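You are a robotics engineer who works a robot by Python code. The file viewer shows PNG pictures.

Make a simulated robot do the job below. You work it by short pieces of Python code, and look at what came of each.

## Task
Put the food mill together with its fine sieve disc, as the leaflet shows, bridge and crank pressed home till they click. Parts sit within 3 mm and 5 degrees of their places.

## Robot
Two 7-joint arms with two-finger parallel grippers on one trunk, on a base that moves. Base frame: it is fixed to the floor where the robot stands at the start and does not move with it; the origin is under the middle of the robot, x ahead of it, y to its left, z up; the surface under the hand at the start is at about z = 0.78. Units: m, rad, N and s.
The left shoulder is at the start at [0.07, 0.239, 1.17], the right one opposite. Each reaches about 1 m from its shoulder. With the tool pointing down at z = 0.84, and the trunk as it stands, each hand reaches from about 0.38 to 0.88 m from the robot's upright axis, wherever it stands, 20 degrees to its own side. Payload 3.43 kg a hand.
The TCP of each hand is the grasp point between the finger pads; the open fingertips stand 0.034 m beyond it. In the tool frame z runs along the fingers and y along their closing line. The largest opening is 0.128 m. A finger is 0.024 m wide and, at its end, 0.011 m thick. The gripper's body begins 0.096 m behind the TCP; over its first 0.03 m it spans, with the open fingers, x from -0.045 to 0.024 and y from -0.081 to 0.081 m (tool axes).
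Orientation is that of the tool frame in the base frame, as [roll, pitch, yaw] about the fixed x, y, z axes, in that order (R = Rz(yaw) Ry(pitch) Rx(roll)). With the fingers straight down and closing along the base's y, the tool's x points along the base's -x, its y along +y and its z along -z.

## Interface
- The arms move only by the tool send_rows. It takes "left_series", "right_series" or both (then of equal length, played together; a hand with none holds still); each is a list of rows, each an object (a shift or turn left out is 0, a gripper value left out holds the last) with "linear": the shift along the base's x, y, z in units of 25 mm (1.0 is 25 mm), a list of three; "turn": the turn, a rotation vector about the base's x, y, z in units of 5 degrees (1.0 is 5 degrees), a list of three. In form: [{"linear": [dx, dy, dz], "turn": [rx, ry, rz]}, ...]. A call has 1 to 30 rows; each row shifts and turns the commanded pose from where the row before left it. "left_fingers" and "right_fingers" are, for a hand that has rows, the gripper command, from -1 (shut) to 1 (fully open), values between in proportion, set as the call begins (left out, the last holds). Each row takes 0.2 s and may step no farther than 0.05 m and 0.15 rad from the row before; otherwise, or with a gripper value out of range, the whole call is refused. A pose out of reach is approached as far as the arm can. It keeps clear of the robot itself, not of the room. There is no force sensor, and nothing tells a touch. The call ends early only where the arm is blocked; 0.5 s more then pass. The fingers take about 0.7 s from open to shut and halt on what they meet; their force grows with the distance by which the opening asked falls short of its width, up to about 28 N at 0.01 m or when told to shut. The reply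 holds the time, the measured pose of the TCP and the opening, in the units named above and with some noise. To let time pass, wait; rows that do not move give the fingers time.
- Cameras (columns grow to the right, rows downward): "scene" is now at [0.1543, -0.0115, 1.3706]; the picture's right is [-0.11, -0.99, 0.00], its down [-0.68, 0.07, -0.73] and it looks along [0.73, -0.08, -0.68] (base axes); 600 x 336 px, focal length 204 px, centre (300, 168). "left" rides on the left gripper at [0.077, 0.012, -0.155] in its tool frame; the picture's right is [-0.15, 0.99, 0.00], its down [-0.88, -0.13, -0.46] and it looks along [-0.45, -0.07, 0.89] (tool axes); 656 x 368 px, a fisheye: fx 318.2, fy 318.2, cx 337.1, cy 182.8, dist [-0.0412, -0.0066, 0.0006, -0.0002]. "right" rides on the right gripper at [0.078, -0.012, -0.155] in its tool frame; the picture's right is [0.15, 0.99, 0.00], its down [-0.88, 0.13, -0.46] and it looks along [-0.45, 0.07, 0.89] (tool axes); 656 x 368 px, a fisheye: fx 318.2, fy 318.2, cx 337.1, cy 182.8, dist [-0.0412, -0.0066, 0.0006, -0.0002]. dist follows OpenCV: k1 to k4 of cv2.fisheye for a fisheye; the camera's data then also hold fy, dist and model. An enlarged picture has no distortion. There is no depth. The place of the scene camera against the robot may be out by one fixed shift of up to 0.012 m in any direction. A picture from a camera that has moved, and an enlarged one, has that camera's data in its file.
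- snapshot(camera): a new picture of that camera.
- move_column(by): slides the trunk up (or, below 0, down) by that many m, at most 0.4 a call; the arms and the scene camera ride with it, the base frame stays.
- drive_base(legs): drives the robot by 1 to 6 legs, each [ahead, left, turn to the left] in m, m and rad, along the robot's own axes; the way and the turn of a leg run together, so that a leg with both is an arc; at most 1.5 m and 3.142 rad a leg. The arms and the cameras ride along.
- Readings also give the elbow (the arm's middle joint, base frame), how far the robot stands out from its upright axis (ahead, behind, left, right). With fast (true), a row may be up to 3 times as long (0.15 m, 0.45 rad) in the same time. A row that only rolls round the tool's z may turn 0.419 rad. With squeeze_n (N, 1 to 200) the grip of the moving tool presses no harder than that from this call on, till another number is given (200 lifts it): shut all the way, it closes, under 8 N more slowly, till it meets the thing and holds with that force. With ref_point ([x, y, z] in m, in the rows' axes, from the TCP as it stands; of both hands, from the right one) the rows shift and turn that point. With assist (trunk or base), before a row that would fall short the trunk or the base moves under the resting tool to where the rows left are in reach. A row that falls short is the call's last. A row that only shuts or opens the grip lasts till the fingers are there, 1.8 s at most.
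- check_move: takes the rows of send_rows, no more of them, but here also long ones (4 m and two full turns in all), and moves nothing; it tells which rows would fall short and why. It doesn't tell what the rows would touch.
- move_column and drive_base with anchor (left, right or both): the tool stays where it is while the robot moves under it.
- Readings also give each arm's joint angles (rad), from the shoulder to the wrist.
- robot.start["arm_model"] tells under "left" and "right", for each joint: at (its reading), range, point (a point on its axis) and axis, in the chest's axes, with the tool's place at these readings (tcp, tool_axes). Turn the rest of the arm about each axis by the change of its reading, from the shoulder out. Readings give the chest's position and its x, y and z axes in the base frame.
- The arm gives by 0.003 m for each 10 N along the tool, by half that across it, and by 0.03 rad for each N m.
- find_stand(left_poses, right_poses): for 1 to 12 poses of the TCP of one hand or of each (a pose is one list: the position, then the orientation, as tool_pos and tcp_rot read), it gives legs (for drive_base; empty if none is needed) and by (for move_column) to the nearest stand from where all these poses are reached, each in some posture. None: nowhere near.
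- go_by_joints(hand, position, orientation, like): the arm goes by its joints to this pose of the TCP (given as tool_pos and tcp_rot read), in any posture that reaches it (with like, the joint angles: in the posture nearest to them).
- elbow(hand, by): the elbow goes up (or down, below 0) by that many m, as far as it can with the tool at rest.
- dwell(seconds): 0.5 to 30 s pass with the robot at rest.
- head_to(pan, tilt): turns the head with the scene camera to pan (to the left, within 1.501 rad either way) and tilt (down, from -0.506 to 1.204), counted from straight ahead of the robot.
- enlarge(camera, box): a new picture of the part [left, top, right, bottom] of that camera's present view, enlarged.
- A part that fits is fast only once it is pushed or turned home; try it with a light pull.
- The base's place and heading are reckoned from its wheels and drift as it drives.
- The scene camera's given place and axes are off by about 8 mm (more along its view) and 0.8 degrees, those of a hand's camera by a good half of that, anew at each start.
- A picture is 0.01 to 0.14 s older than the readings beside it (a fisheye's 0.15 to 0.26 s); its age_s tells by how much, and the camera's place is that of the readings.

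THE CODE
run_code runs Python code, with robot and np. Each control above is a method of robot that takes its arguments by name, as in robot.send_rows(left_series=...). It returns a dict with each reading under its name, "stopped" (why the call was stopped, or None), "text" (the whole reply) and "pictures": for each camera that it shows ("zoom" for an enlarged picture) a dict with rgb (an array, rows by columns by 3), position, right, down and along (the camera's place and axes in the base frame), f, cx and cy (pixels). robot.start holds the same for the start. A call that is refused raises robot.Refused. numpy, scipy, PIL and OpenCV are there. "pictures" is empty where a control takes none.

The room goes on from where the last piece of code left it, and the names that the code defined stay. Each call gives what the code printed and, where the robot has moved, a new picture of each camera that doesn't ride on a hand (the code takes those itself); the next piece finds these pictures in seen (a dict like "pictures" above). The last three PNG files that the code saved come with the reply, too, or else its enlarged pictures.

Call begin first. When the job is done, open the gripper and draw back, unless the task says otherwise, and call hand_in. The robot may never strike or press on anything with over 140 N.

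Request:
begin()

```text
The code runs in /workdir/runs/start0.
time: 0.0
left_tool_pos: [0.5922, 0.1972, 1.2087]
left_tcp_rot: [-3.14, -0.001, -3.14]
left_grip_width: 0.1279
left_joint angles: [1.888, 0.588, -1.29, 1.58, -1.278, 2.011, -2.046]
left_elbow: [0.4199, 0.4514, 1.2945]
right_tool_pos: [0.5068, -0.3273, 1.1476]
right_tcp_rot: [3.141, -0.001, 3.142]
right_grip_width: 0.1281
right_joint angles: [-0.424, 2.402, 0.553, 1.948, 2.264, -1.292, 0.688]
right_elbow: [0.2297, -0.5176, 1.4557]
trunk travel left (down, up): [-0.65, 0.29]
robot x, y, heading: [0.0009, 0.0, -0.002]
stands out: [0.647, 0.299, 0.532, 0.604]
chest position: [0.0049, -0.0021, 1.1689]
chest axes: [[1.0, 0.0, -0.0038], [0.0, 1.0, 0.0004], [0.0038, -0.0004, 1.0]]
head pan, tilt: [-0.11, 0.744]
at 0 s; pictures: scene
```

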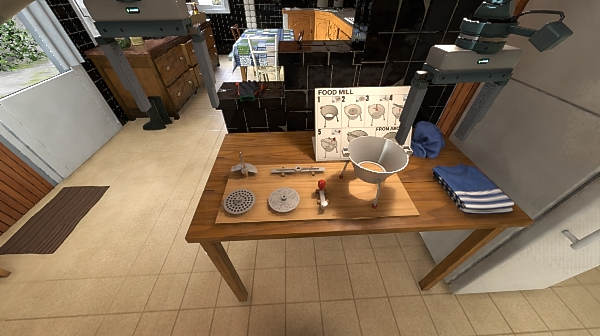

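```python
from PIL import Image
import cv2
def sv(p,name):
    Image.fromarray(np.asarray(p['rgb']).astype(np.uint8)).save(name)
r=robot.enlarge(camera='scene',box=[305,80,425,170]); sv(r['pictures']['zoom'],'a.png')
print({k:v for k,v in r['pictures']['zoom'].items() if k!='rgb'}, r['pictures']['zoom']['rgb'].shape)
r=robot.enlarge(camera='scene',box=[210,140,340,225]); sv(r['pictures']['zoom'],'b.png')
r=robot.enlarge(camera='scene',box=[310,125,430,225]); sv(r['pictures']['zoom'],'c.png')
print(robot.start.keys())
print(robot.start['arm_model'])
print(r['text'])
```

```text
{'position': array([ 0.1543, -0.0115,  1.3706]), 'right': array([-0.1092, -0.994 ,  0.    ]), 'down': array([-0.6756,  0.0742, -0.7336]), 'along': array([ 0.7292, -0.0801, -0.6796]), 'f': 763.2, 'cx': 57.3, 'cy': 328.5, 'age_s': 0.026} (336, 600, 3)
dict_keys(['stopped', 'text', 'time', 'left_tool_pos', 'left_tcp_rot', 'left_grip_width', 'left_joint angles', 'left_elbow', 'right_tool_pos', 'right_tcp_rot', 'right_grip_width', 'right_joint angles', 'right_elbow', 'trunk travel left (down, up)', 'robot x, y, heading', 'stands out', 'chest position', 'chest axes', 'head pan, tilt', 'pictures', 'arm_model'])
{'left': {'at': [1.88792, 0.58835, -1.29015, 1.58005, -1.27828, 2.01044, -2.04518], 'range': [[-1.15192, 2.96706], [-0.40143, 2.56563], [-2.56563, 2.56563], [0.03491, 2.51327], [-2.86234, 2.86234], [-2.00713, 2.00713], [-3.00197, 3.00197]], 'point': [[0.0656, 0.1638, 0.0005], [0.0656, 0.2399, 0.0005], [0.167, 0.3113, 0.0342], [0.4174, 0.4516, 0.1269], [0.4876, 0.3829, 0.1818], [0.5818, 0.1988, 0.2799], [0.5821, 0.1987, 0.2249]], 'axis': [[0.0, -1.0, 0.0004], [-0.3154, 0.0004, 0.949], [-0.7894, -0.555, -0.2621], [0.4489, -0.2308, -0.8633], [-0.4113, 0.8043, -0.4289], [0.8891, 0.4578, 0.0058], [-0.0068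, 0.0006, 1.0]], 'slides': [False, False, False, False, False, False, False], 'tcp': [0.5834, 0.1986, 0.0439], 'tool_axes': [[-1.0, -0.001, -0.0068], [-0.001, 1.0, -0.0006], [0.0068, -0.0006, -1.0]]}, 'right': {'at': [-0.42464, 2.40122, 0.55414, 1.94849, 2.26299, -1.29189, 0.68679], 'range': [[-1.15192, 2.96706], [-0.40143, 2.56563], [-2.56563, 2.56563], [0.03491, 2.51327], [-2.86234, 2.86234], [-2.00713, 2.00713], [-3.00197, 3.00197]], 'point': [[0.0656, -0.1628, 0.0007], [0.0656, -0.239, 0.0007], [0.1043, -0.3256, 0.0873], [0.2249, -0.5151, 0.2887], [0.3253, -0.4652, 0.2797], [0.4958, -0.3257, 0.2178], [0.4962, -0.3257, 0.1628]], 'axis': [[0.0, -1.0, 0.0004], [-0.9127, 0.0002, 0.4086], [0.3016, -0.6742, 0.6741], [-0.2459, 0.6281, 0.7382], [0.745, 0.6097, -0.2706], [0.6343, -0.773, 0.0044], [0.0066, -0.0003, -1.0]], 'slides': [False, False, False, False, False, False, False], 'tcp': [0.4974, -0.3257, -0.0182], 'tool_axes': [[-1.0, -0.0003, -0.0066], [-0.0003, 1.0, -0.0003], [0.0066, -0.0003, -1.0]]}}
3.36 times; it has an f, cx and cy of its own
at 0 s; pictures: a.png, b.png, c.png
```

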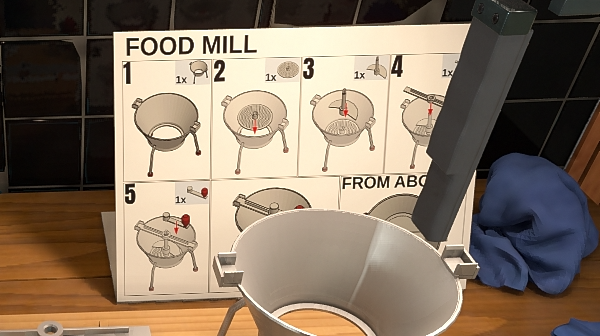

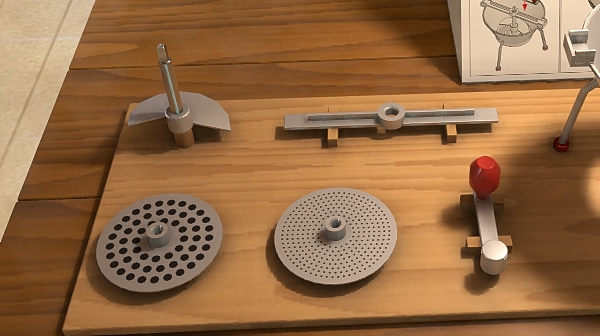

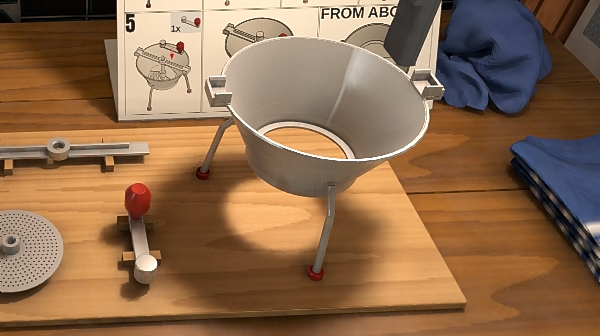

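```python
r=robot.snapshot(camera='right'); pr=r['pictures']['right']; sv(pr,'a.png'); print({k:v for k,v in pr.items() if k!='rgb'})
r=robot.snapshot(camera='left'); pl=r['pictures']['left']; sv(pl,'b.png'); print({k:v for k,v in pl.items() if k!='rgb'})
r=robot.enlarge(camera='scene',box=[312,90,412,146]); sv(r['pictures']['zoom'],'c.png')
```

```text
{'position': array([ 0.4285, -0.3376,  1.301 ]), 'right': array([-1.465e-01,  9.892e-01, -2.000e-04]), 'down': array([0.8805, 0.1305, 0.4558]), 'along': array([ 0.4509,  0.0667, -0.89  ]), 'f': 318.2, 'cx': 337.1, 'cy': 182.8, 'fy': 318.2, 'dist': array([-0.0412, -0.0066,  0.0006, -0.0002]), 'model': 'fisheye', 'age_s': 0.239}
{'position': array([0.5129, 0.2082, 1.3637]), 'right': array([ 1.429e-01,  9.898e-01, -2.000e-04]), 'down': array([ 0.882 , -0.1272,  0.4537]), 'along': array([ 0.449 , -0.0651, -0.8912]), 'f': 318.2, 'cx': 337.1, 'cy': 182.8, 'fy': 318.2, 'dist': array([-0.0412, -0.0066,  0.0006, -0.0002]), 'model': 'fisheye', 'age_s': 0.244}
at 0 s; pictures: a.png, b.png, c.png
```

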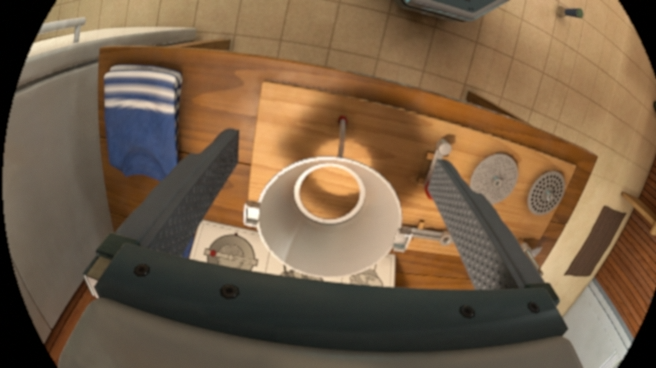

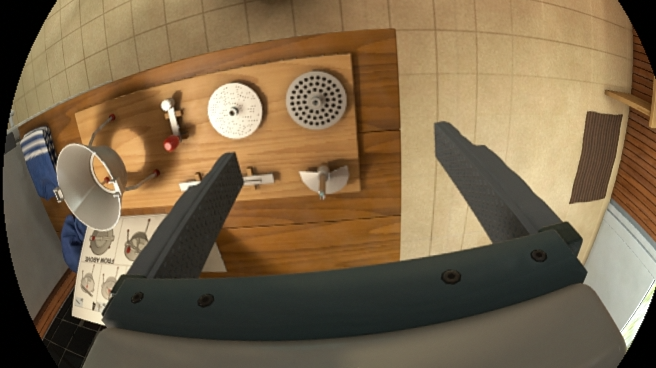

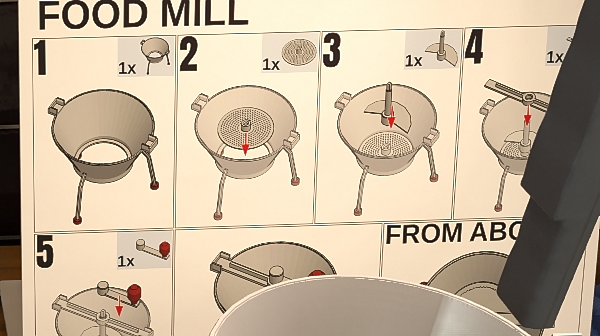

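```python
from scipy.spatial.transform import Rotation as Rot
import json, time
def ray(p,u,v):
    x=(u-p['cx'])/p['f']; y=(v-p['cy'])/p.get('fy',p['f'])
    if p.get('model')=='fisheye':
        td=np.hypot(x,y); k=p['dist']; t=td
        for _ in range(20):
            t=td/(1+k[0]*t**2+k[1]*t**4+k[2]*t**6+k[3]*t**8)
        s=np.tan(t)/td if td>1e-9 else 1
        x*=s;y*=s
    d=np.array(p['along'])+x*np.array(p['right'])+y*np.array(p['down'])
    return np.array(p['position']), d/np.linalg.norm(d)
def onz(p,u,v,z):
    o,d=ray(p,u,v); return o+d*(z-o[2])/d[2]
def proj(p,X):
    X=np.asarray(X,float); d=X-np.array(p['position'])
    a=d@np.array(p['along']); x=d@np.array(p['right'])/a; y=d@np.array(p['down'])/a
    if p.get('model')=='fisheye':
        r=np.hypot(x,y); t=np.arctan(r); k=p['dist']
        td=t*(1+k[0]*t**2+k[1]*t**4+k[2]*t**6+k[3]*t**8); s=td/np.maximum(r,1e-12)
        x=x*s;y=y*s
    return np.stack([p['cx']+p['f']*x, p['cy']+p.get('fy',p['f'])*y],-1)
def tri(obs):
    A=np.zeros((3,3));b=np.zeros(3)
    rs=[ray(p,u,v) for p,u,v in obs]
    for o,d in rs:
        M=np.eye(3)-np.outer(d,d);A+=M;b+=M@o
    X=np.linalg.solve(A,b)
    return X,[round(float(np.linalg.norm(np.cross(X-o,d)))*1000,1) for o,d in rs]
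def zoom(cam,box,name=None,rot=False):
    r=robot.enlarge(camera=cam,box=[int(round(b)) for b in box]); p=r['pictures']['zoom']
    if name:
        im=np.asarray(p['rgb']).astype(np.uint8)
        if rot: im=im[::-1,::-1]
        Image.fromarray(im).save(name)
    return p
def snap(cam,name=None):
    p=robot.snapshot(camera=cam)['pictures'][cam]
    if name: sv(p,name)
    return p
z=zoom('left',[65,205,225,335],'a.png',True)
z=zoom('right',[180,210,400,295],'b.png',True)
z=zoom('left',[150,60,370,210],'c.png',True)
print({k:v for k,v in z.items() if k!='rgb'},z['rgb'].shape)
```

```text
{'position': array([0.5129, 0.2082, 1.3637]), 'right': array([ 1.429e-01,  9.898e-01, -2.000e-04]), 'down': array([ 0.882 , -0.1272,  0.4537]), 'along': array([ 0.449 , -0.0651, -0.8912]), 'f': 778.1, 'cx': 570.3, 'cy': 476.5, 'age_s': 0.244} (656, 656, 3)
at 0 s; pictures: a.png, b.png, c.png
```

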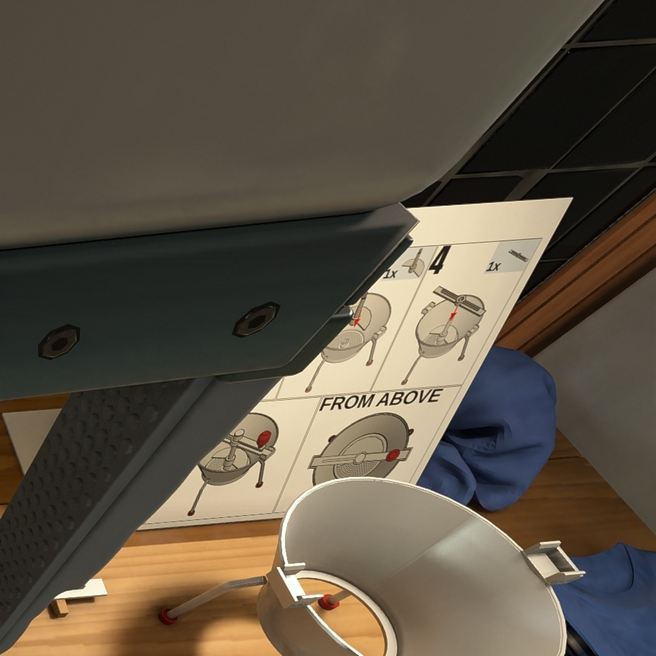

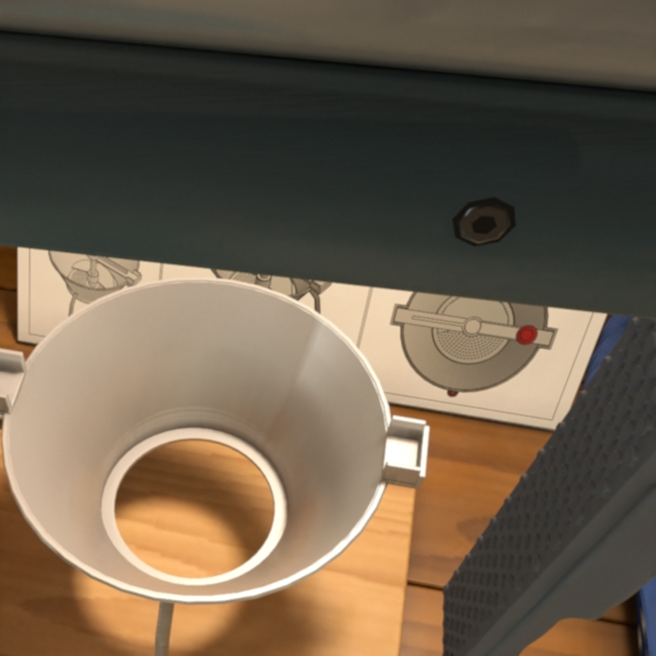

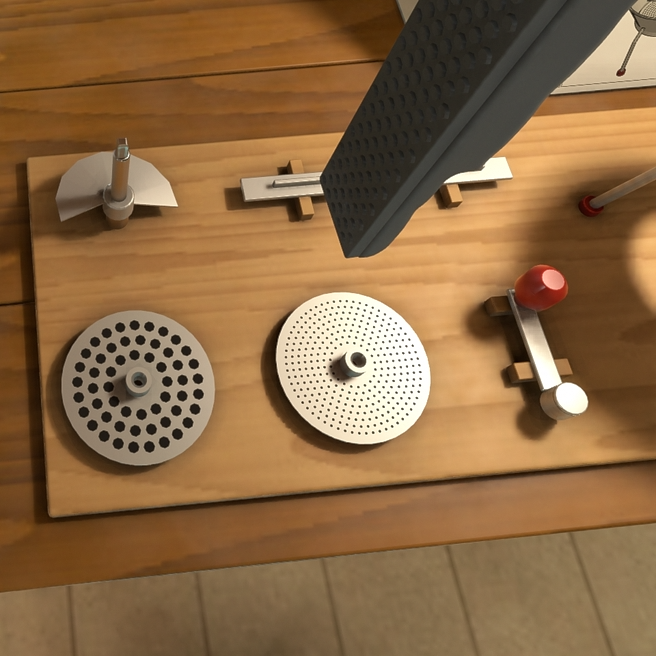

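```python
ps=robot.start['pictures']['scene']
for nm,a,b in [('fine hub',(284,197),(233,111)),('coarse hub',(238,201),(316,101)),('blade top',(240,153),(323,195)),('knob',(322,183),(171,144)),('crank hub',(324,203),(167,105)),('bridge L',(271,171),(274,178))]:
    print(nm,tri([(ps,*a),(pl,*b)]))
for nm,a,b in [('lugL',(348,150),(403,241)),('lugR',(409,149),(252,213)),('foot',(375,205),(342,120))]:
    print(nm,tri([(ps,*a),(pr,*b)]))
for uv in [(215,224),(419,215),(232,165),(316,162),(186,238),(533,222)]:
    print(uv,onz(ps,*uv,0.78))
S={}
def upd(r):
    for k,v in r.items():
        if k not in('pictures',): S[k]=v
    return r
upd(robot.start)
def pose(h):
    return np.array(S[h+'_tool_pos'],float), Rot.from_euler('xyz',S[h+'_tcp_rot'])
def mkrows(dp,dr,step=0.03,astep=0.12,nmin=1):
    dp=np.asarray(dp,float);dr=np.asarray(dr,float)
    n=int(max(nmin,np.ceil(np.linalg.norm(dp)/step-1e-9),np.ceil(np.linalg.norm(dr)/astep-1e-9)))
    return [{'linear':list(map(float,dp/n/0.025)),'turn':list(map(float,np.degrees(dr/n)/5))} for _ in range(n)]
def send(h,rows,f=None,**kw):
    for i in range(0,len(rows),30):
        a={h+'_series':rows[i:i+30]}
        if f is not None: a[h+'_fingers']=f
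        r=upd(robot.send_rows(**a,**kw))
        if r['stopped']: print('STOPPED',r['stopped']); break
    return r
def show(h):
    p,R=pose(h); print(h,np.round(p,4),np.round(np.degrees(R.as_euler('xyz')),2),'w',S[h+'_grip_width'],'t',S['time'])
def rel(h,dp=(0,0,0),dr=(0,0,0),step=0.03,astep=0.12,f=None,**kw):
    r=send(h,mkrows(dp,dr,step,astep),f,**kw); return r
def goto(h,p=None,R=None,step=0.03,astep=0.12,f=None,check=False,**kw):
    p0,R0=pose(h)
    dp=np.zeros(3) if p is None else np.asarray(p,float)-p0
    dr=np.zeros(3) if R is None else (R*R0.inv()).as_rotvec()
    rows=mkrows(dp,dr,step,astep)
    if check:
        r=robot.check_move(**{h+'_series':rows[:30]}); print(r['text']); return r
    r=send(h,rows,f,**kw); show(h); return r
RD=Rot.from_matrix([[-1,0,0],[0,1,0],[0,0,-1]])
def ori(yaw=0,tilt=0,roll=0):
    # tilt>0: fingers point forward(+x before yaw)
    return Rot.from_euler('z',yaw,degrees=True)*Rot.from_euler('y',-tilt,degrees=True)*Rot.from_euler('x',roll,degrees=True)*RD
print(ori(0,30).as_matrix())
```

```text
fine hub (array([ 0.61834998, -0.00495638,  0.80331628]), [0.7, 0.7])
coarse hub (array([0.62748014, 0.15481131, 0.79478417]), [2.7, 2.7])
blade top (array([0.7693474 , 0.14606806, 0.89501749]), [1.2, 1.2])
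knob (array([ 0.65039165, -0.14652609,  0.82599254]), [0.2, 0.2])
crank hub (array([ 0.57322587, -0.1400812 ,  0.80939033]), [0.3, 0.3])
bridge L (array([0.77279797, 0.04059129, 0.78960675]), [0.1, 0.1])
lugL (array([ 0.65966541, -0.21854862,  0.97197774]), [7.4, 7.4])
lugR (array([ 0.64765592, -0.41713163,  0.96791973]), [8.1, 8.1])
foot (array([ 0.56203601, -0.31311855,  0.79654449]), [7.5, 7.5])
(215, 224) [0.54968158 0.22564571 0.78      ]
(419, 215) [ 0.50956883 -0.45829547  0.78      ]
(232, 165) [0.83904145 0.20881254 0.78      ]
(316, 162) [ 0.8188684  -0.15517405  0.78      ]
(186, 238) [0.5088088  0.30554895 0.78      ]
(533, 222) [ 0.44252092 -0.81860029  0.78      ]
[[-0.8660254  0.         0.5      ]
 [ 0.         1.         0.       ]
 [-0.5        0.        -0.8660254]]
at 0 s; pictures: none, as the robot has not moved
```

```python
goto('right',[0.70,-0.33,1.15],ori(0,22))
pr=snap('right','a.png')
```

```text
right [ 0.6983 -0.329   1.1491] [-179.97   21.89  179.97] w 0.1281 t 2.2
at 2 s; pictures: scene, a.png
```

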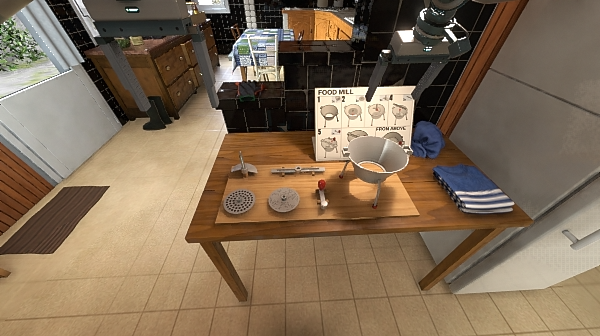

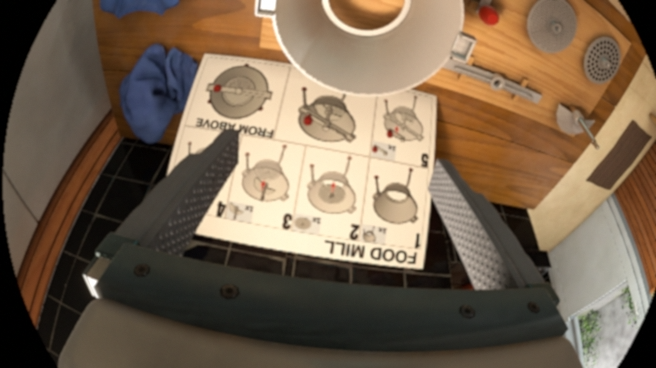

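```python
z=zoom('right',[190,50,290,140],'a.png',True)
z=zoom('right',[280,80,375,160],'b.png',True)
z=zoom('right',[360,85,445,170],'c.png',True)
```

```text
at 2 s; pictures: a.png, b.png, c.png
```

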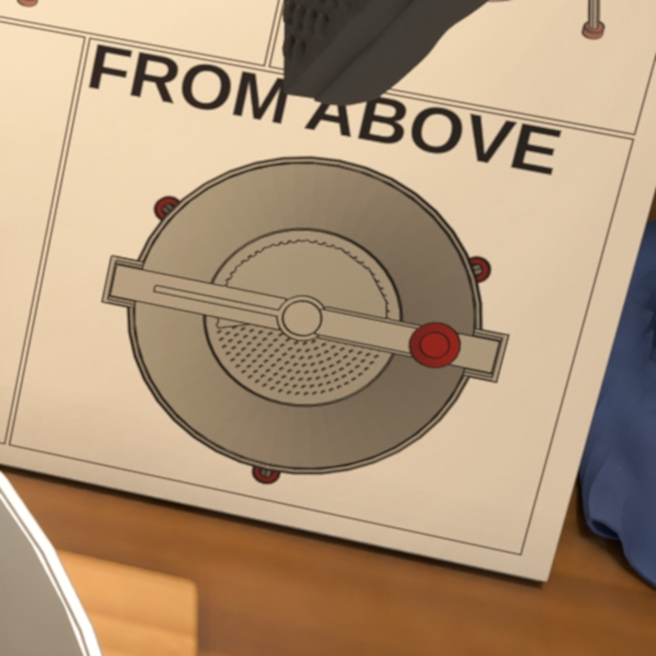

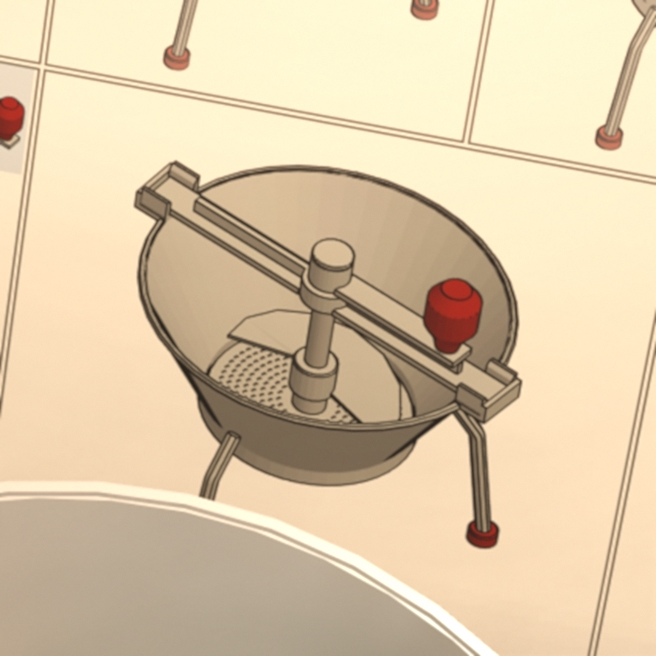

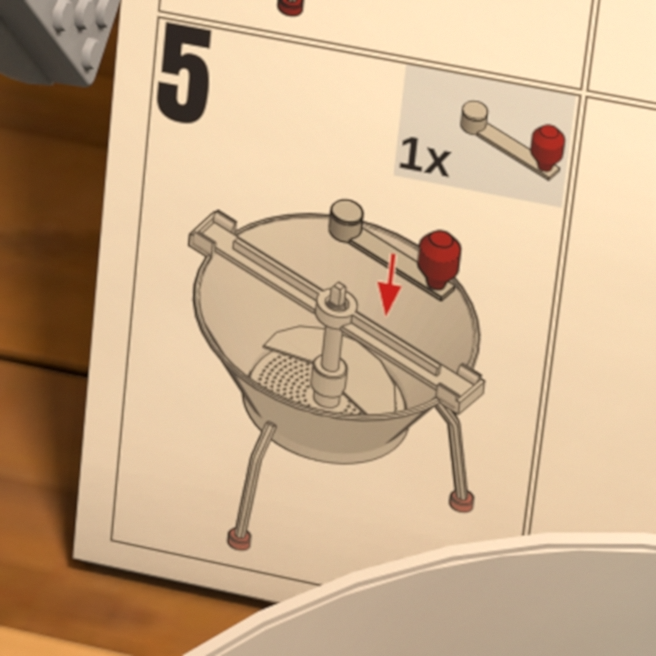

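```python
z=zoom('right',[220,140,310,230],'a.png',True)
z=zoom('right',[285,150,375,240],'b.png',True)
z=zoom('scene',[375,92,420,130],'c.png')
```

```text
at 2 s; pictures: a.png, b.png, c.png
```

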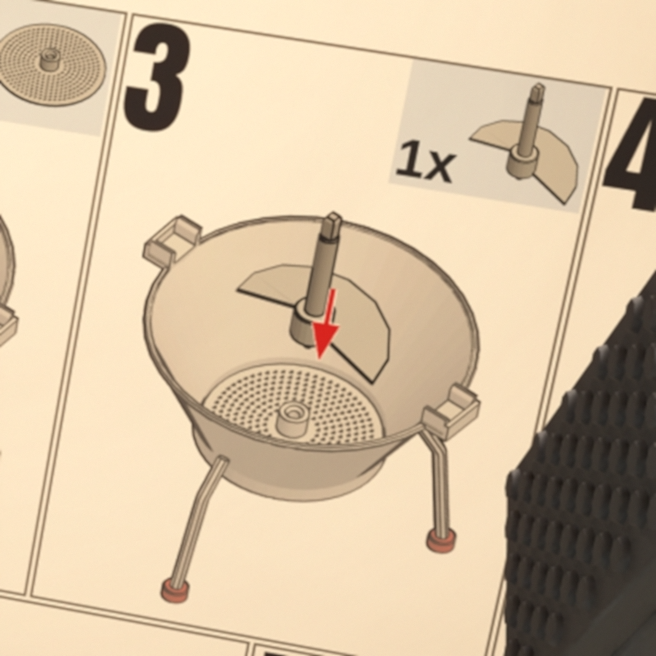

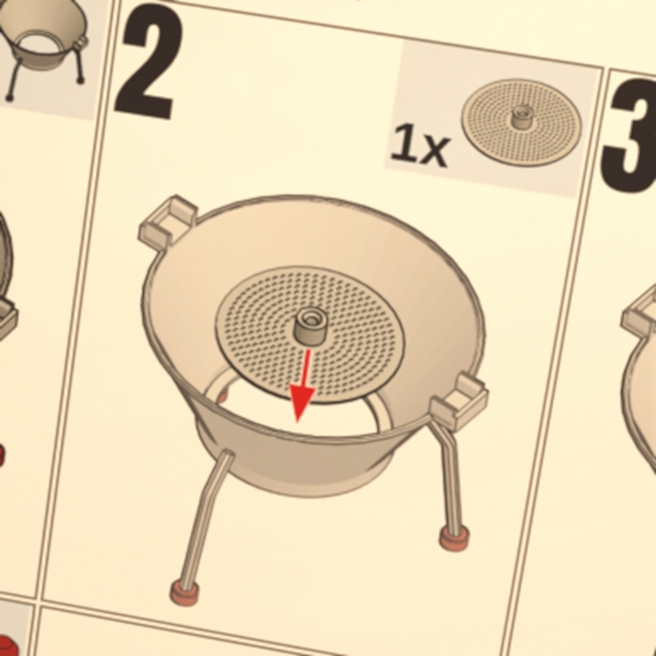

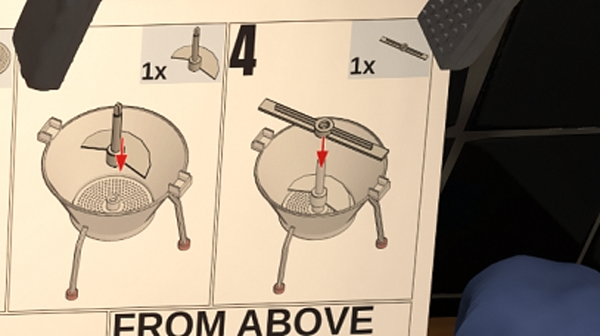

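```python
goto('right',[0.77,0.146,0.90],ori(0),check=True,step=0.05)
goto('right',[0.77,0.146,1.08],ori(0),check=True,step=0.05)
goto('left',[0.66,-0.32,0.92],ori(0),check=True,step=0.05)
print(robot.find_stand(right_poses=[[0.77,0.146,0.90,np.pi,0,np.pi],[0.66,-0.32,1.1,np.pi,0,np.pi]]))
for i in range(5):
    r=robot.snapshot(camera='left'); p=r['pictures']['left']; print(p['position'],p['along'],r.keys() if i==0 else '')
for i in range(4):
    r=upd(robot.dwell(seconds=0.5)); print(r['left_tool_pos'],r['left_tcp_rot'],r['right_tool_pos'],r['right_tcp_rot'])
print(r['text'])
```

```text
right hand would fall short: row 4, 5, 6, 7, 8, 9, 10, 11 (row 4: joint 1, 2 at its end (1 is at the shoulder); short by 0.052 m and 0.035 rad; no clear posture reaches the last pose from here; it does with the base 0.1 m ahead and 0.0 to the left; it does with the tool turned by [0.367, -0.367, 0.0] rad about the base axes; with assist the robot looks for a place from which the rows are in reach)
right hand would fall short: row 3, 4, 5, 6, 7, 8, 9, 10 (row 3: joint 1, 2 at its end (1 is at the shoulder); short by 0.019 m and 0.017 rad; no clear posture reaches the last pose from here; it does with the base 0.1 m ahead and 0.0 to the left and the trunk moved by 0.15; it does with the tool turned by [0.367, -0.367, 0.0] rad about the base axes; with assist the robot looks for a place from which the rows are in reach)
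left hand would fall short: row 10, 11, 12 (row 10: the arm would meet the other arm; short by 0.033 m and 0.0 rad; no clear posture reaches the last pose from here; it does with the base 0.071 m ahead and -0.071 to the left; it does with the tool turned by [-0.367, -0.367, 0.0] rad about the base axes; with assist the robot looks for a place from which the rows are in reach)
{'stopped': None, 'text': 'legs: [[0.15, 0.15, 0.0]]\nby: 0.0', 'legs': [[0.15, 0.15, 0.0]], 'by': 0.0, 'pictures': {}}
[0.5129 0.2083 1.3642] [ 0.4483 -0.0648 -0.8915] dict_keys(['stopped', 'text', 'taken', 'pictures'])
[0.5129 0.2083 1.3642] [ 0.4483 -0.0648 -0.8915] 
[0.5129 0.2083 1.3642] [ 0.4483 -0.0648 -0.8915] 
[0.5129 0.2083 1.3642] [ 0.4483 -0.0648 -0.8915] 
[0.5129 0.2083 1.3642] [ 0.4483 -0.0648 -0.8915] 
[0.5922, 0.1975, 1.209] [-3.14, -0.002, -3.14] [0.6979, -0.3291, 1.1489] [3.141, 0.384, -3.139]
[0.5922, 0.1974, 1.2089] [-3.14, -0.002, -3.14] [0.6979, -0.3291, 1.149] [3.141, 0.384, -3.139]
[0.5922, 0.1974, 1.209] [-3.14, -0.002, -3.14] [0.6979, -0.3291, 1.1489] [3.141, 0.384, -3.139]
[0.5922, 0.1974, 1.209] [-3.14, -0.002, -3.14] [0.6979, -0.3291, 1.1489] [3.141, 0.384, -3.139]
time: 4.3
left_tool_pos: [0.5922, 0.1974, 1.209]
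left_tcp_rot: [-3.14, -0.002, -3.14]
left_grip_width: 0.1279
left_joint angles: [1.888, 0.588, -1.29, 1.58, -1.278, 2.012, -2.044]
left_elbow: [0.4199, 0.4514, 1.2945]
right_tool_pos: [0.6979, -0.3291, 1.1489]
right_tcp_rot: [3.141, 0.384, -3.139]
right_grip_width: 0.1281
right_joint angles: [-0.733, 2.435, 0.784, 1.625, 1.922, -1.098, 0.695]
right_elbow: [0.3196, -0.5023, 1.406]
trunk travel left (down, up): [-0.65, 0.29]
robot x, y, heading: [0.0009, 0.0, -0.002]
stands out: [0.722, 0.299, 0.533, 0.589]
chest position: [0.0051, -0.0009, 1.1688]
chest axes: [[1.0, 0.0, -0.0043], [0.0, 1.0, 0.0004], [0.0043, -0.0004, 1.0]]
head pan, tilt: [-0.11, 0.744]
at 4 s; pictures: scene
```

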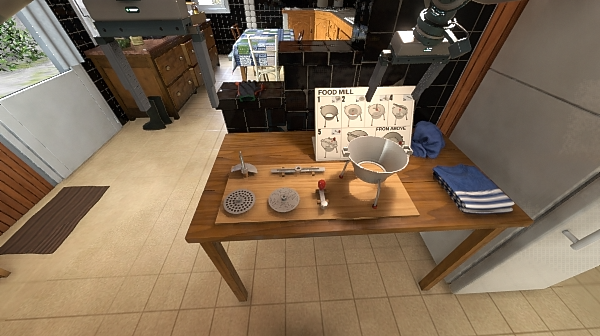

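```python
r=upd(robot.head_to(pan=0,tilt=1.2)); p1=r['pictures']['scene'] if r['pictures'] else snap('scene'); sv(p1,'a.png')
r=upd(robot.head_to(pan=-1.1,tilt=0.9)); p2=snap('scene'); sv(p2,'b.png')
r=upd(robot.head_to(pan=-0.11,tilt=0.744))
print(p1['position'],p2['position'])
```

```text
[ 1.1980e-01 -5.0000e-04  1.3326e+00] [ 0.0965 -0.0802  1.3557]
at 9 s; pictures: scene, a.png, b.png
```

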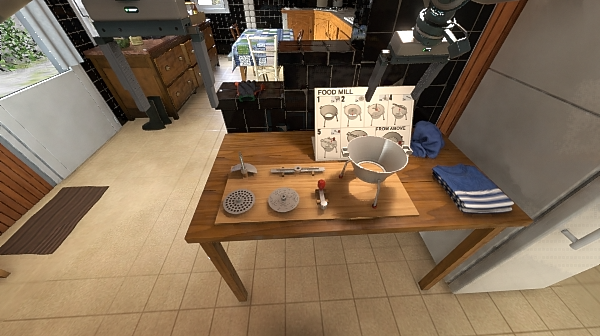

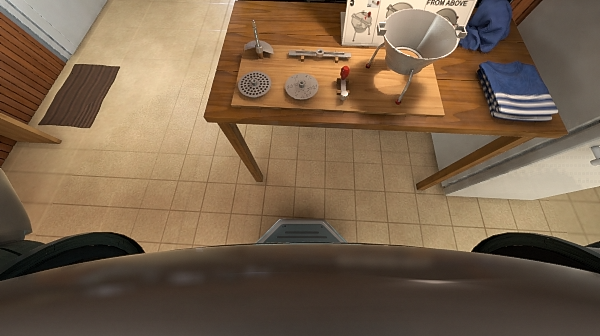

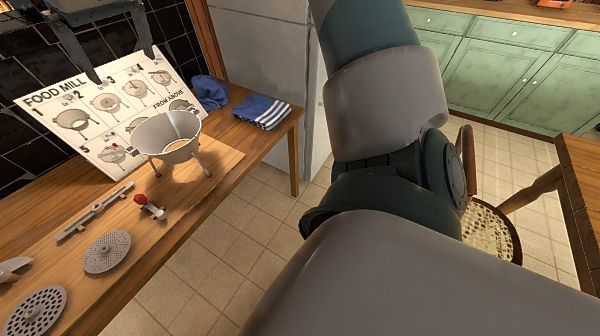

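```python
print('base front',onz(p1,300,219,0.25),onz(p1,300,219,0.1))
print('table legs',onz(p1,260,181,0),onz(p1,419,187,0))
print('fridge',onz(p1,444,196,0),onz(p1,530,199,0),onz(p2,311,182,0),onz(p2,330,150,0))
print('chair',onz(p2,470,200,0.45),onz(p2,465,130,0.85),onz(p2,553,138,0.76))
print(robot.find_stand(left_poses=[[0.77,0.146,0.88,np.pi,0,np.pi],[0.66,-0.32,1.12,np.pi,0,np.pi],[0.66,-0.32,0.9,np.pi,0,np.pi],[0.66,-0.32,1.0,np.pi,0,np.pi/2],[0.57,-0.14,0.83,np.pi,0,np.pi],[0.66,-0.32,1.0,np.pi,0,-np.pi/2]]))
```

```text
base front [ 2.53296429e-01 -1.03259090e-04  2.50000000e-01] [ 2.71793071e-01 -4.82885227e-05  1.00000000e-01]
table legs [ 5.37510824e-01  2.72714562e-01 -2.22044605e-16] [ 0.49485147 -0.80243282  0.        ]
fridge [ 0.433044   -0.95532475  0.        ] [ 0.41273479 -1.51744467  0.        ] [ 0.43559157 -0.94728759  0.        ] [ 0.43168314 -1.34432218  0.        ]
chair [-0.43631671 -0.92709524  0.45      ] [-0.18564139 -0.87603869  0.85      ] [-0.56802568 -1.13259584  0.76      ]
{'stopped': None, 'text': 'legs: [[0.15, -0.15, 0.0]]\nby: 0.0', 'legs': [[0.15, -0.15, 0.0]], 'by': 0.0, 'pictures': {}}
at 9 s; pictures: scene
```

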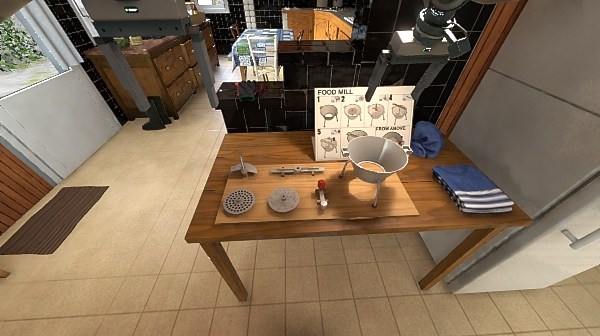

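```python
goto('right',[0.48,-0.38,1.15],ori(0,0))
goto('left',[0.52,0.2,1.15],ori(0,0))
r=upd(robot.drive_base(legs=[[0.10,-0.18,0]])); print(r['text'])
r=upd(robot.head_to(pan=0,tilt=0.8))
```

```text
right [ 0.4793 -0.3803  1.152 ] [ 1.7991e+02  1.1000e-01 -1.7979e+02] w 0.1281 t 12.0
left [0.5212 0.2013 1.1502] [-1.7991e+02 -1.1000e-01 -1.7991e+02] w 0.1279 t 13.9
time: 16.0
left_tool_pos: [0.6199, 0.0239, 1.1504]
left_tcp_rot: [3.139, -0.003, -3.14]
left_grip_width: 0.1279
left_joint angles: [1.965, 0.73, -1.485, 1.918, -1.169, 1.789, -1.895]
left_elbow: [0.4818, 0.328, 1.3034]
right_tool_pos: [0.5788, -0.5573, 1.1507]
right_tcp_rot: [3.139, 0.0, -3.138]
right_grip_width: 0.1281
right_joint angles: [-0.435, 2.175, 0.686, 1.977, 2.129, -1.499, 0.716]
right_elbow: [0.3029, -0.7562, 1.3932]
trunk travel left (down, up): [-0.65, 0.29]
robot x, y, heading: [0.0984, -0.1783, -0.002]
stands out: [0.571, 0.299, 0.57, 0.671]
chest position: [0.1029, -0.1774, 1.1685]
chest axes: [[1.0, 0.0003, -0.0041], [-0.0003, 1.0, 0.0016], [0.0041, -0.0016, 1.0]]
head pan, tilt: [-0.112, 0.744]
at 17 s; pictures: scene
```

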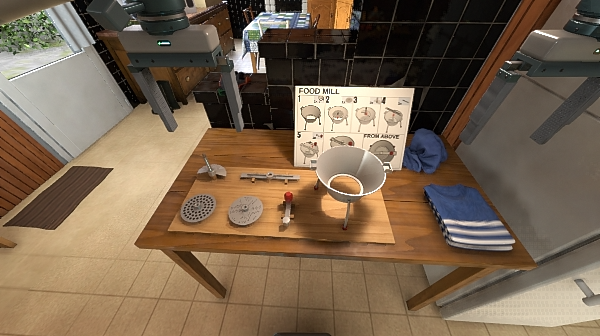

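```python
CAMOFF={'left':np.array([0.077,0.012,-0.155]),'right':np.array([0.078,-0.012,-0.155])}
def lookpose(h,T,R,dist):
    a=-CAMOFF[h]/np.linalg.norm(CAMOFF[h])
    return np.asarray(T)-R.apply(a)*(dist-np.linalg.norm(CAMOFF[h]))
def settle(t=0.6):
    return upd(robot.dwell(seconds=t))
def grab(h,box=None):
    p=zoom(h,box) if box is not None else snap(h)
    p=dict(p); p['tp'],p['tR']=pose(h); p['hand']=h
    return p
V=[]
T=np.array([0.66,0.04,0.79])
for yaw,tilt,d in [(0,0,0.42),(0,-25,0.40),(-45,-10,0.42),(-90,-5,0.42),(-90,-30,0.40),(40,-10,0.42)]:
    R=ori(yaw,tilt); P=lookpose('left',T,R,d)
    print(np.round(P,3))
    goto('left',P,R); settle()
    V.append(grab('left',[197,43,477,323]))
print(V[0]['f'],V[0]['cx'],V[0]['cy'],V[0]['rgb'].shape)
def mosaic(ims,name,nc=3,sc=1.0):
    ims=[cv2.resize(np.asarray(i).astype(np.uint8),None,fx=sc,fy=sc,interpolation=cv2.INTER_AREA) for i in ims]
    H=max(i.shape[0] for i in ims);W=max(i.shape[1] for i in ims)
    nr=(len(ims)+nc-1)//nc; M=np.zeros((H*nr,W*nc,3),np.uint8)
    for k,i in enumerate(ims): M[(k//nc)*H:(k//nc)*H+i.shape[0],(k%nc)*W:(k%nc)*W+i.shape[1]]=i
    Image.fromarray(M).save(name)
mosaic([v['rgb'] for v in V],'a.png',3,0.7)
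```

```text
[0.551 0.057 1.01 ]
left [0.5478 0.0575 1.0103] [ 1.7997e+02 -6.0000e-02 -1.7991e+02] w 0.1279 t 18.9
[0.654 0.056 1.016]
left [0.6578 0.0538 1.0158] [ 179.97  -24.87 -179.85] w 0.1279 t 21.6
[0.623 0.101 1.026]
left [0.6235 0.1025 1.025 ] [179.79 -10.2  134.82] w 0.1279 t 24.8
[0.677 0.13  1.019]
left [0.6351 0.1086 1.0251] [-179.56   -8.71  122.96] w 0.1279 t 26.7
[0.676 0.026 1.016]
left [0.6354 0.1086 1.0248] [-179.45   -8.82  122.96] w 0.1279 t 27.5
[0.596 0.008 1.026]
left [0.5988 0.0063 1.0252] [ 179.85   -9.85 -139.97] w 0.1279 t 31.7
631.8 328.1 327.3 (656, 656, 3)
at 32 s; pictures: scene, a.png
```

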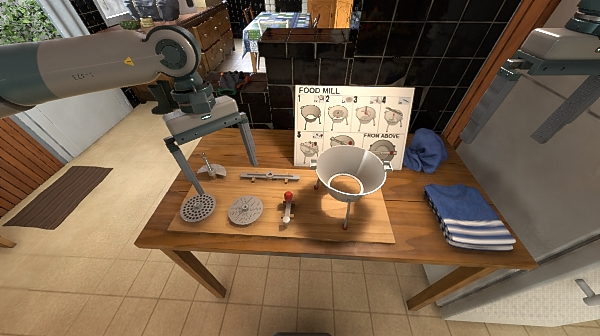

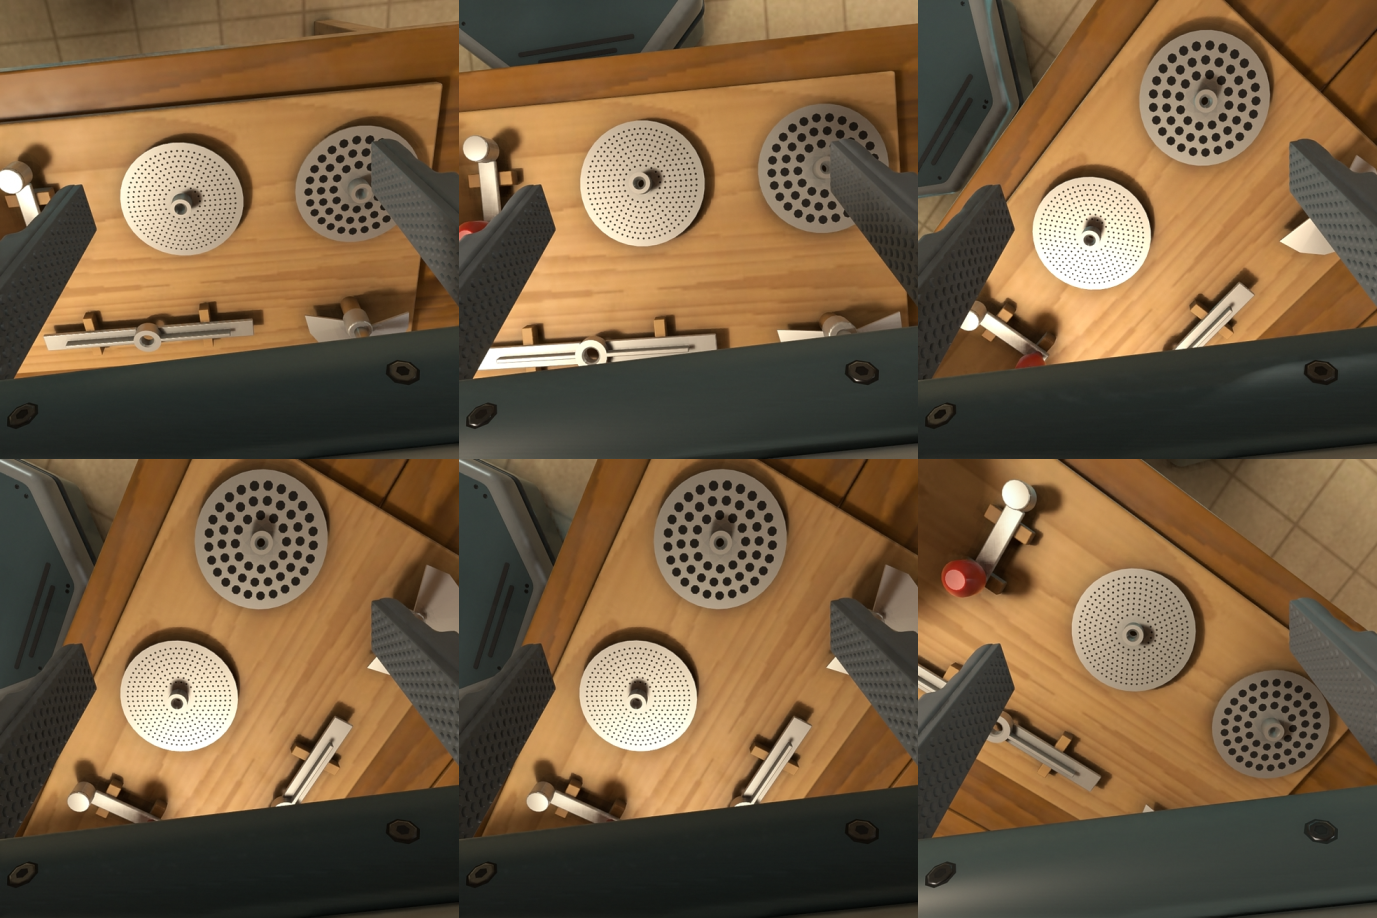

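```python
V.pop(4)
T=np.array([0.65,0.05,0.79])
for yaw,tilt,d in [(85,-5,0.42),(90,-30,0.38),(135,-15,0.42),(175,-10,0.42),(90,-15,0.32),(0,-15,0.32)]:
    R=ori(yaw,tilt); P=lookpose('left',T,R,d)
    print(np.round(P,3))
    goto('left',P,R); settle(); print(S['left_joint angles'])
    V.append(grab('left',[197,43,477,323]))
mosaic([v['rgb'] for v in V[5:]],'a.png',3,0.7)
```

```text
[ 0.625 -0.038  1.019]
left [ 0.6247 -0.0385  1.0193] [179.97  -5.04 -95.  ] w 0.1279 t 34.2
[1.833, 0.667, -1.667, 2.019, -1.332, 1.457, -0.323]
[0.636 0.063 0.996]
left [0.6359 0.0644 0.9937] [-179.97  -29.97  -90.01] w 0.1279 t 36.2
[1.614, 1.082, -1.545, 1.986, -1.192, 1.211, -0.717]
[0.672 0.004 1.031]
left [0.6723 0.002  1.0333] [179.91 -14.73 -44.92] w 0.1279 t 38.8
[1.859, 0.801, -1.674, 2.025, -1.456, 1.342, 0.438]
[0.718 0.027 1.026]
left [0.7174 0.0274 1.0254] [-179.85   -9.91   -5.04] w 0.1279 t 41.2
[1.892, 0.714, -1.756, 1.866, -1.487, 1.443, 1.047]
[0.64  0.021 0.933]
left [0.6394 0.021  0.932 ] [179.97 -15.18 -89.95] w 0.1279 t 44.9
[1.653, 0.876, -1.707, 2.019, -1.44, 1.244, -0.456]
[0.621 0.06  0.933]
left [0.6208 0.0595 0.9337] [ 179.97  -15.18 -179.74] w 0.1279 t 48.8
[1.637, 0.782, -1.677, 1.878, -1.314, 1.621, -2.047]
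at 49 s; pictures: scene, a.png
```

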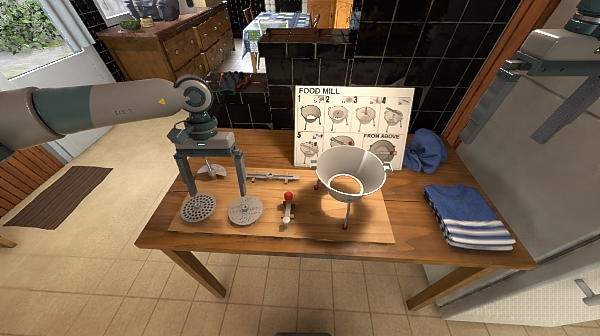

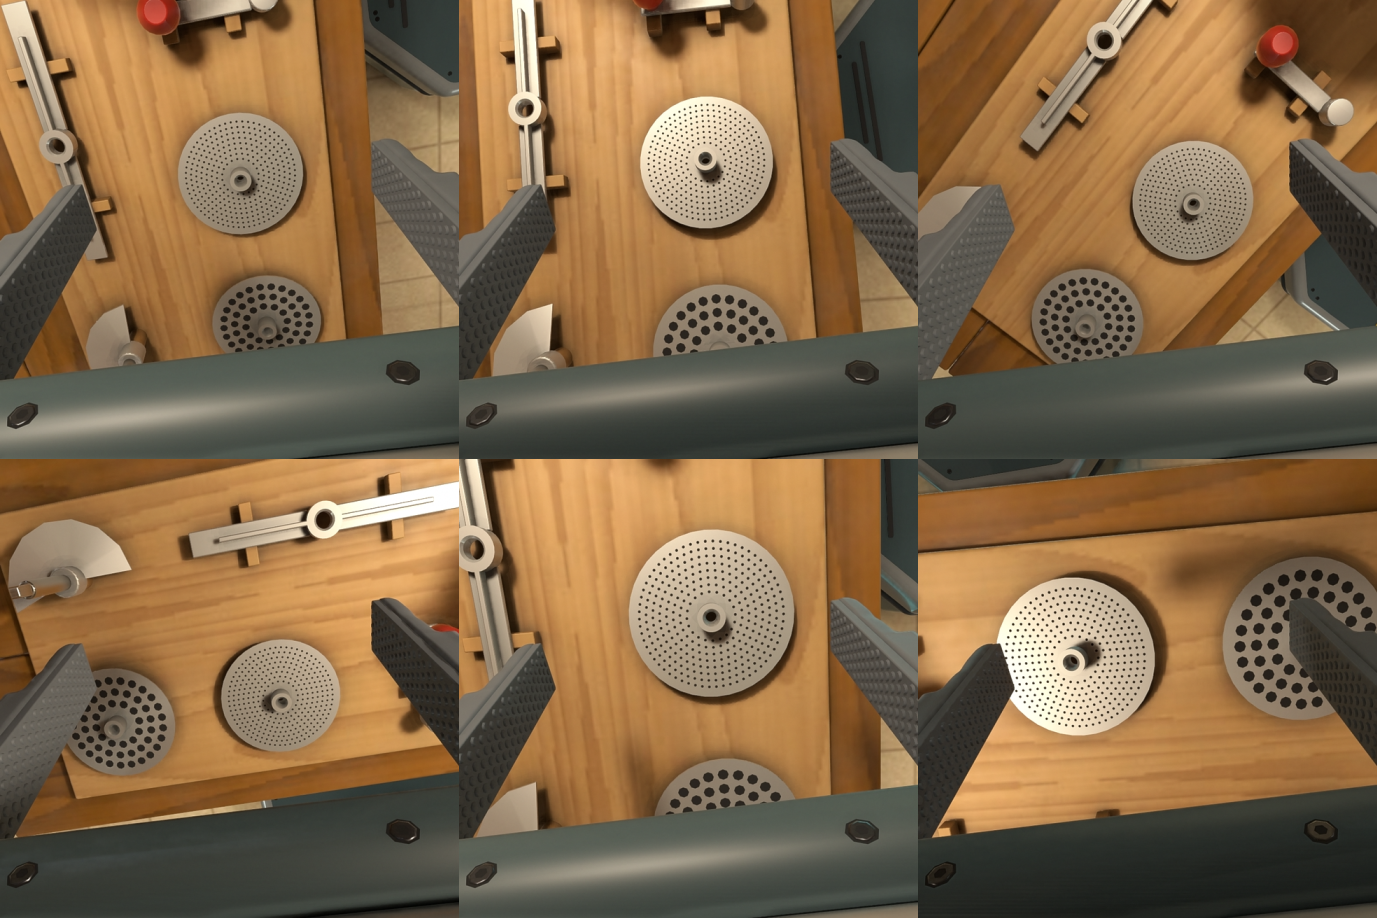

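```python
from scipy.optimize import least_squares
from scipy.spatial import cKDTree
def campose(p):
    return np.array(p['position'],float), np.stack([p['right'],p['down'],p['along']],1).astype(float)
def orth(M):
    u,s,vt=np.linalg.svd(M); return u@vt
def corr(p,c):
    q=dict(p); o,M=campose(p); M=orth(M)
    o2=o+M@c[:3]; M2=M@Rot.from_rotvec(c[3:6]).as_matrix()
    q['position']=o2;q['right'],q['down'],q['along']=M2.T
    return q
def rect(p,x0,x1,y0,y1,z,res=0.0005):
    # top view: up=+x, right=-y
    xs=np.arange(x1,x0,-res); ys=np.arange(y1,y0,-res)
    X,Y=np.meshgrid(xs,ys,indexing='ij'); P=np.stack([X,Y,np.full_like(X,z)],-1)
    uv=proj(p,P).astype(np.float32)
    im=cv2.remap(np.asarray(p['rgb']).astype(np.uint8),uv[...,0]-PX0,uv[...,1]-PX0,cv2.INTER_CUBIC)
    return im,uv,P
PX0=0.0
gm=np.full((656,656),255,np.uint8)
cv2.fillPoly(gm,[np.array([[0,300],[85,255],[125,255],[148,330],[40,530],[656,455],[656,656],[0,656]]),np.array([[520,190],[570,190],[656,250],[656,470],[520,290]])],0)
sift=cv2.SIFT_create(contrastThreshold=0.01)
clahe=cv2.createCLAHE(3.0,(8,8))
def feats(p,gm,box=(0.52,0.86,-0.2,0.25),z=0.79):
    im,uv,P=rect(p,*box,z,0.0005)
    m=cv2.remap(gm,uv[...,0],uv[...,1],cv2.INTER_NEAREST); m=cv2.erode(m,np.ones((15,15),np.uint8))
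    g=clahe.apply(cv2.cvtColor(im,cv2.COLOR_RGB2GRAY))
    k=sift.detect(g,m)
    for a in k: a.angle=0
    k,d=sift.compute(g,k)
    pts=np.array([a.pt for a in k]); 
    W=np.stack([box[1]-pts[:,1]*0.0005,box[3]-pts[:,0]*0.0005,np.full(len(pts),z)],1)
    return W,proj(p,W),d,im
F=[feats(v,gm) for v in V]
print([len(f[0]) for f in F])
def matches(F,gate=0.015):
    M=[]
    for i in range(len(F)):
        for j in range(i+1,len(F)):
            D=np.linalg.norm(F[i][0][:,None,:2]-F[j][0][None,:,:2],axis=2)
            dd=np.sqrt(np.maximum(0,(F[i][2]**2).sum(1)[:,None]+(F[j][2]**2).sum(1)[None]-2*F[i][2]@F[j][2].T))
            dd[D>gate]=1e4
            o=np.argsort(dd,1)[:,:3]
            seen_=set()
            for a in range(len(o)):
                b=o[a,0]
                sec=[dd[a,c] for c in o[a,1:] if np.linalg.norm(F[j][0][c]-F[j][0][b])>1e-4]
                if dd[a,b]<200 and (not sec or dd[a,b]<0.65*sec[0]):
                    key=tuple(np.round(F[i][1][a],1))
                    if key in seen_: continue
                    seen_.add(key); M.append((i,j,*F[i][1][a],*F[j][1][b]))
    return np.array(M)
M=matches(F); print(M.shape)
mosaic([f[3] for f in F],'a.png',4,0.4)
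```

```text
[4612, 4159, 4688, 4708, 4852, 4878, 4085, 4975, 5072, 3454, 3301]
(42630, 6)
at 49 s; pictures: a.png
```

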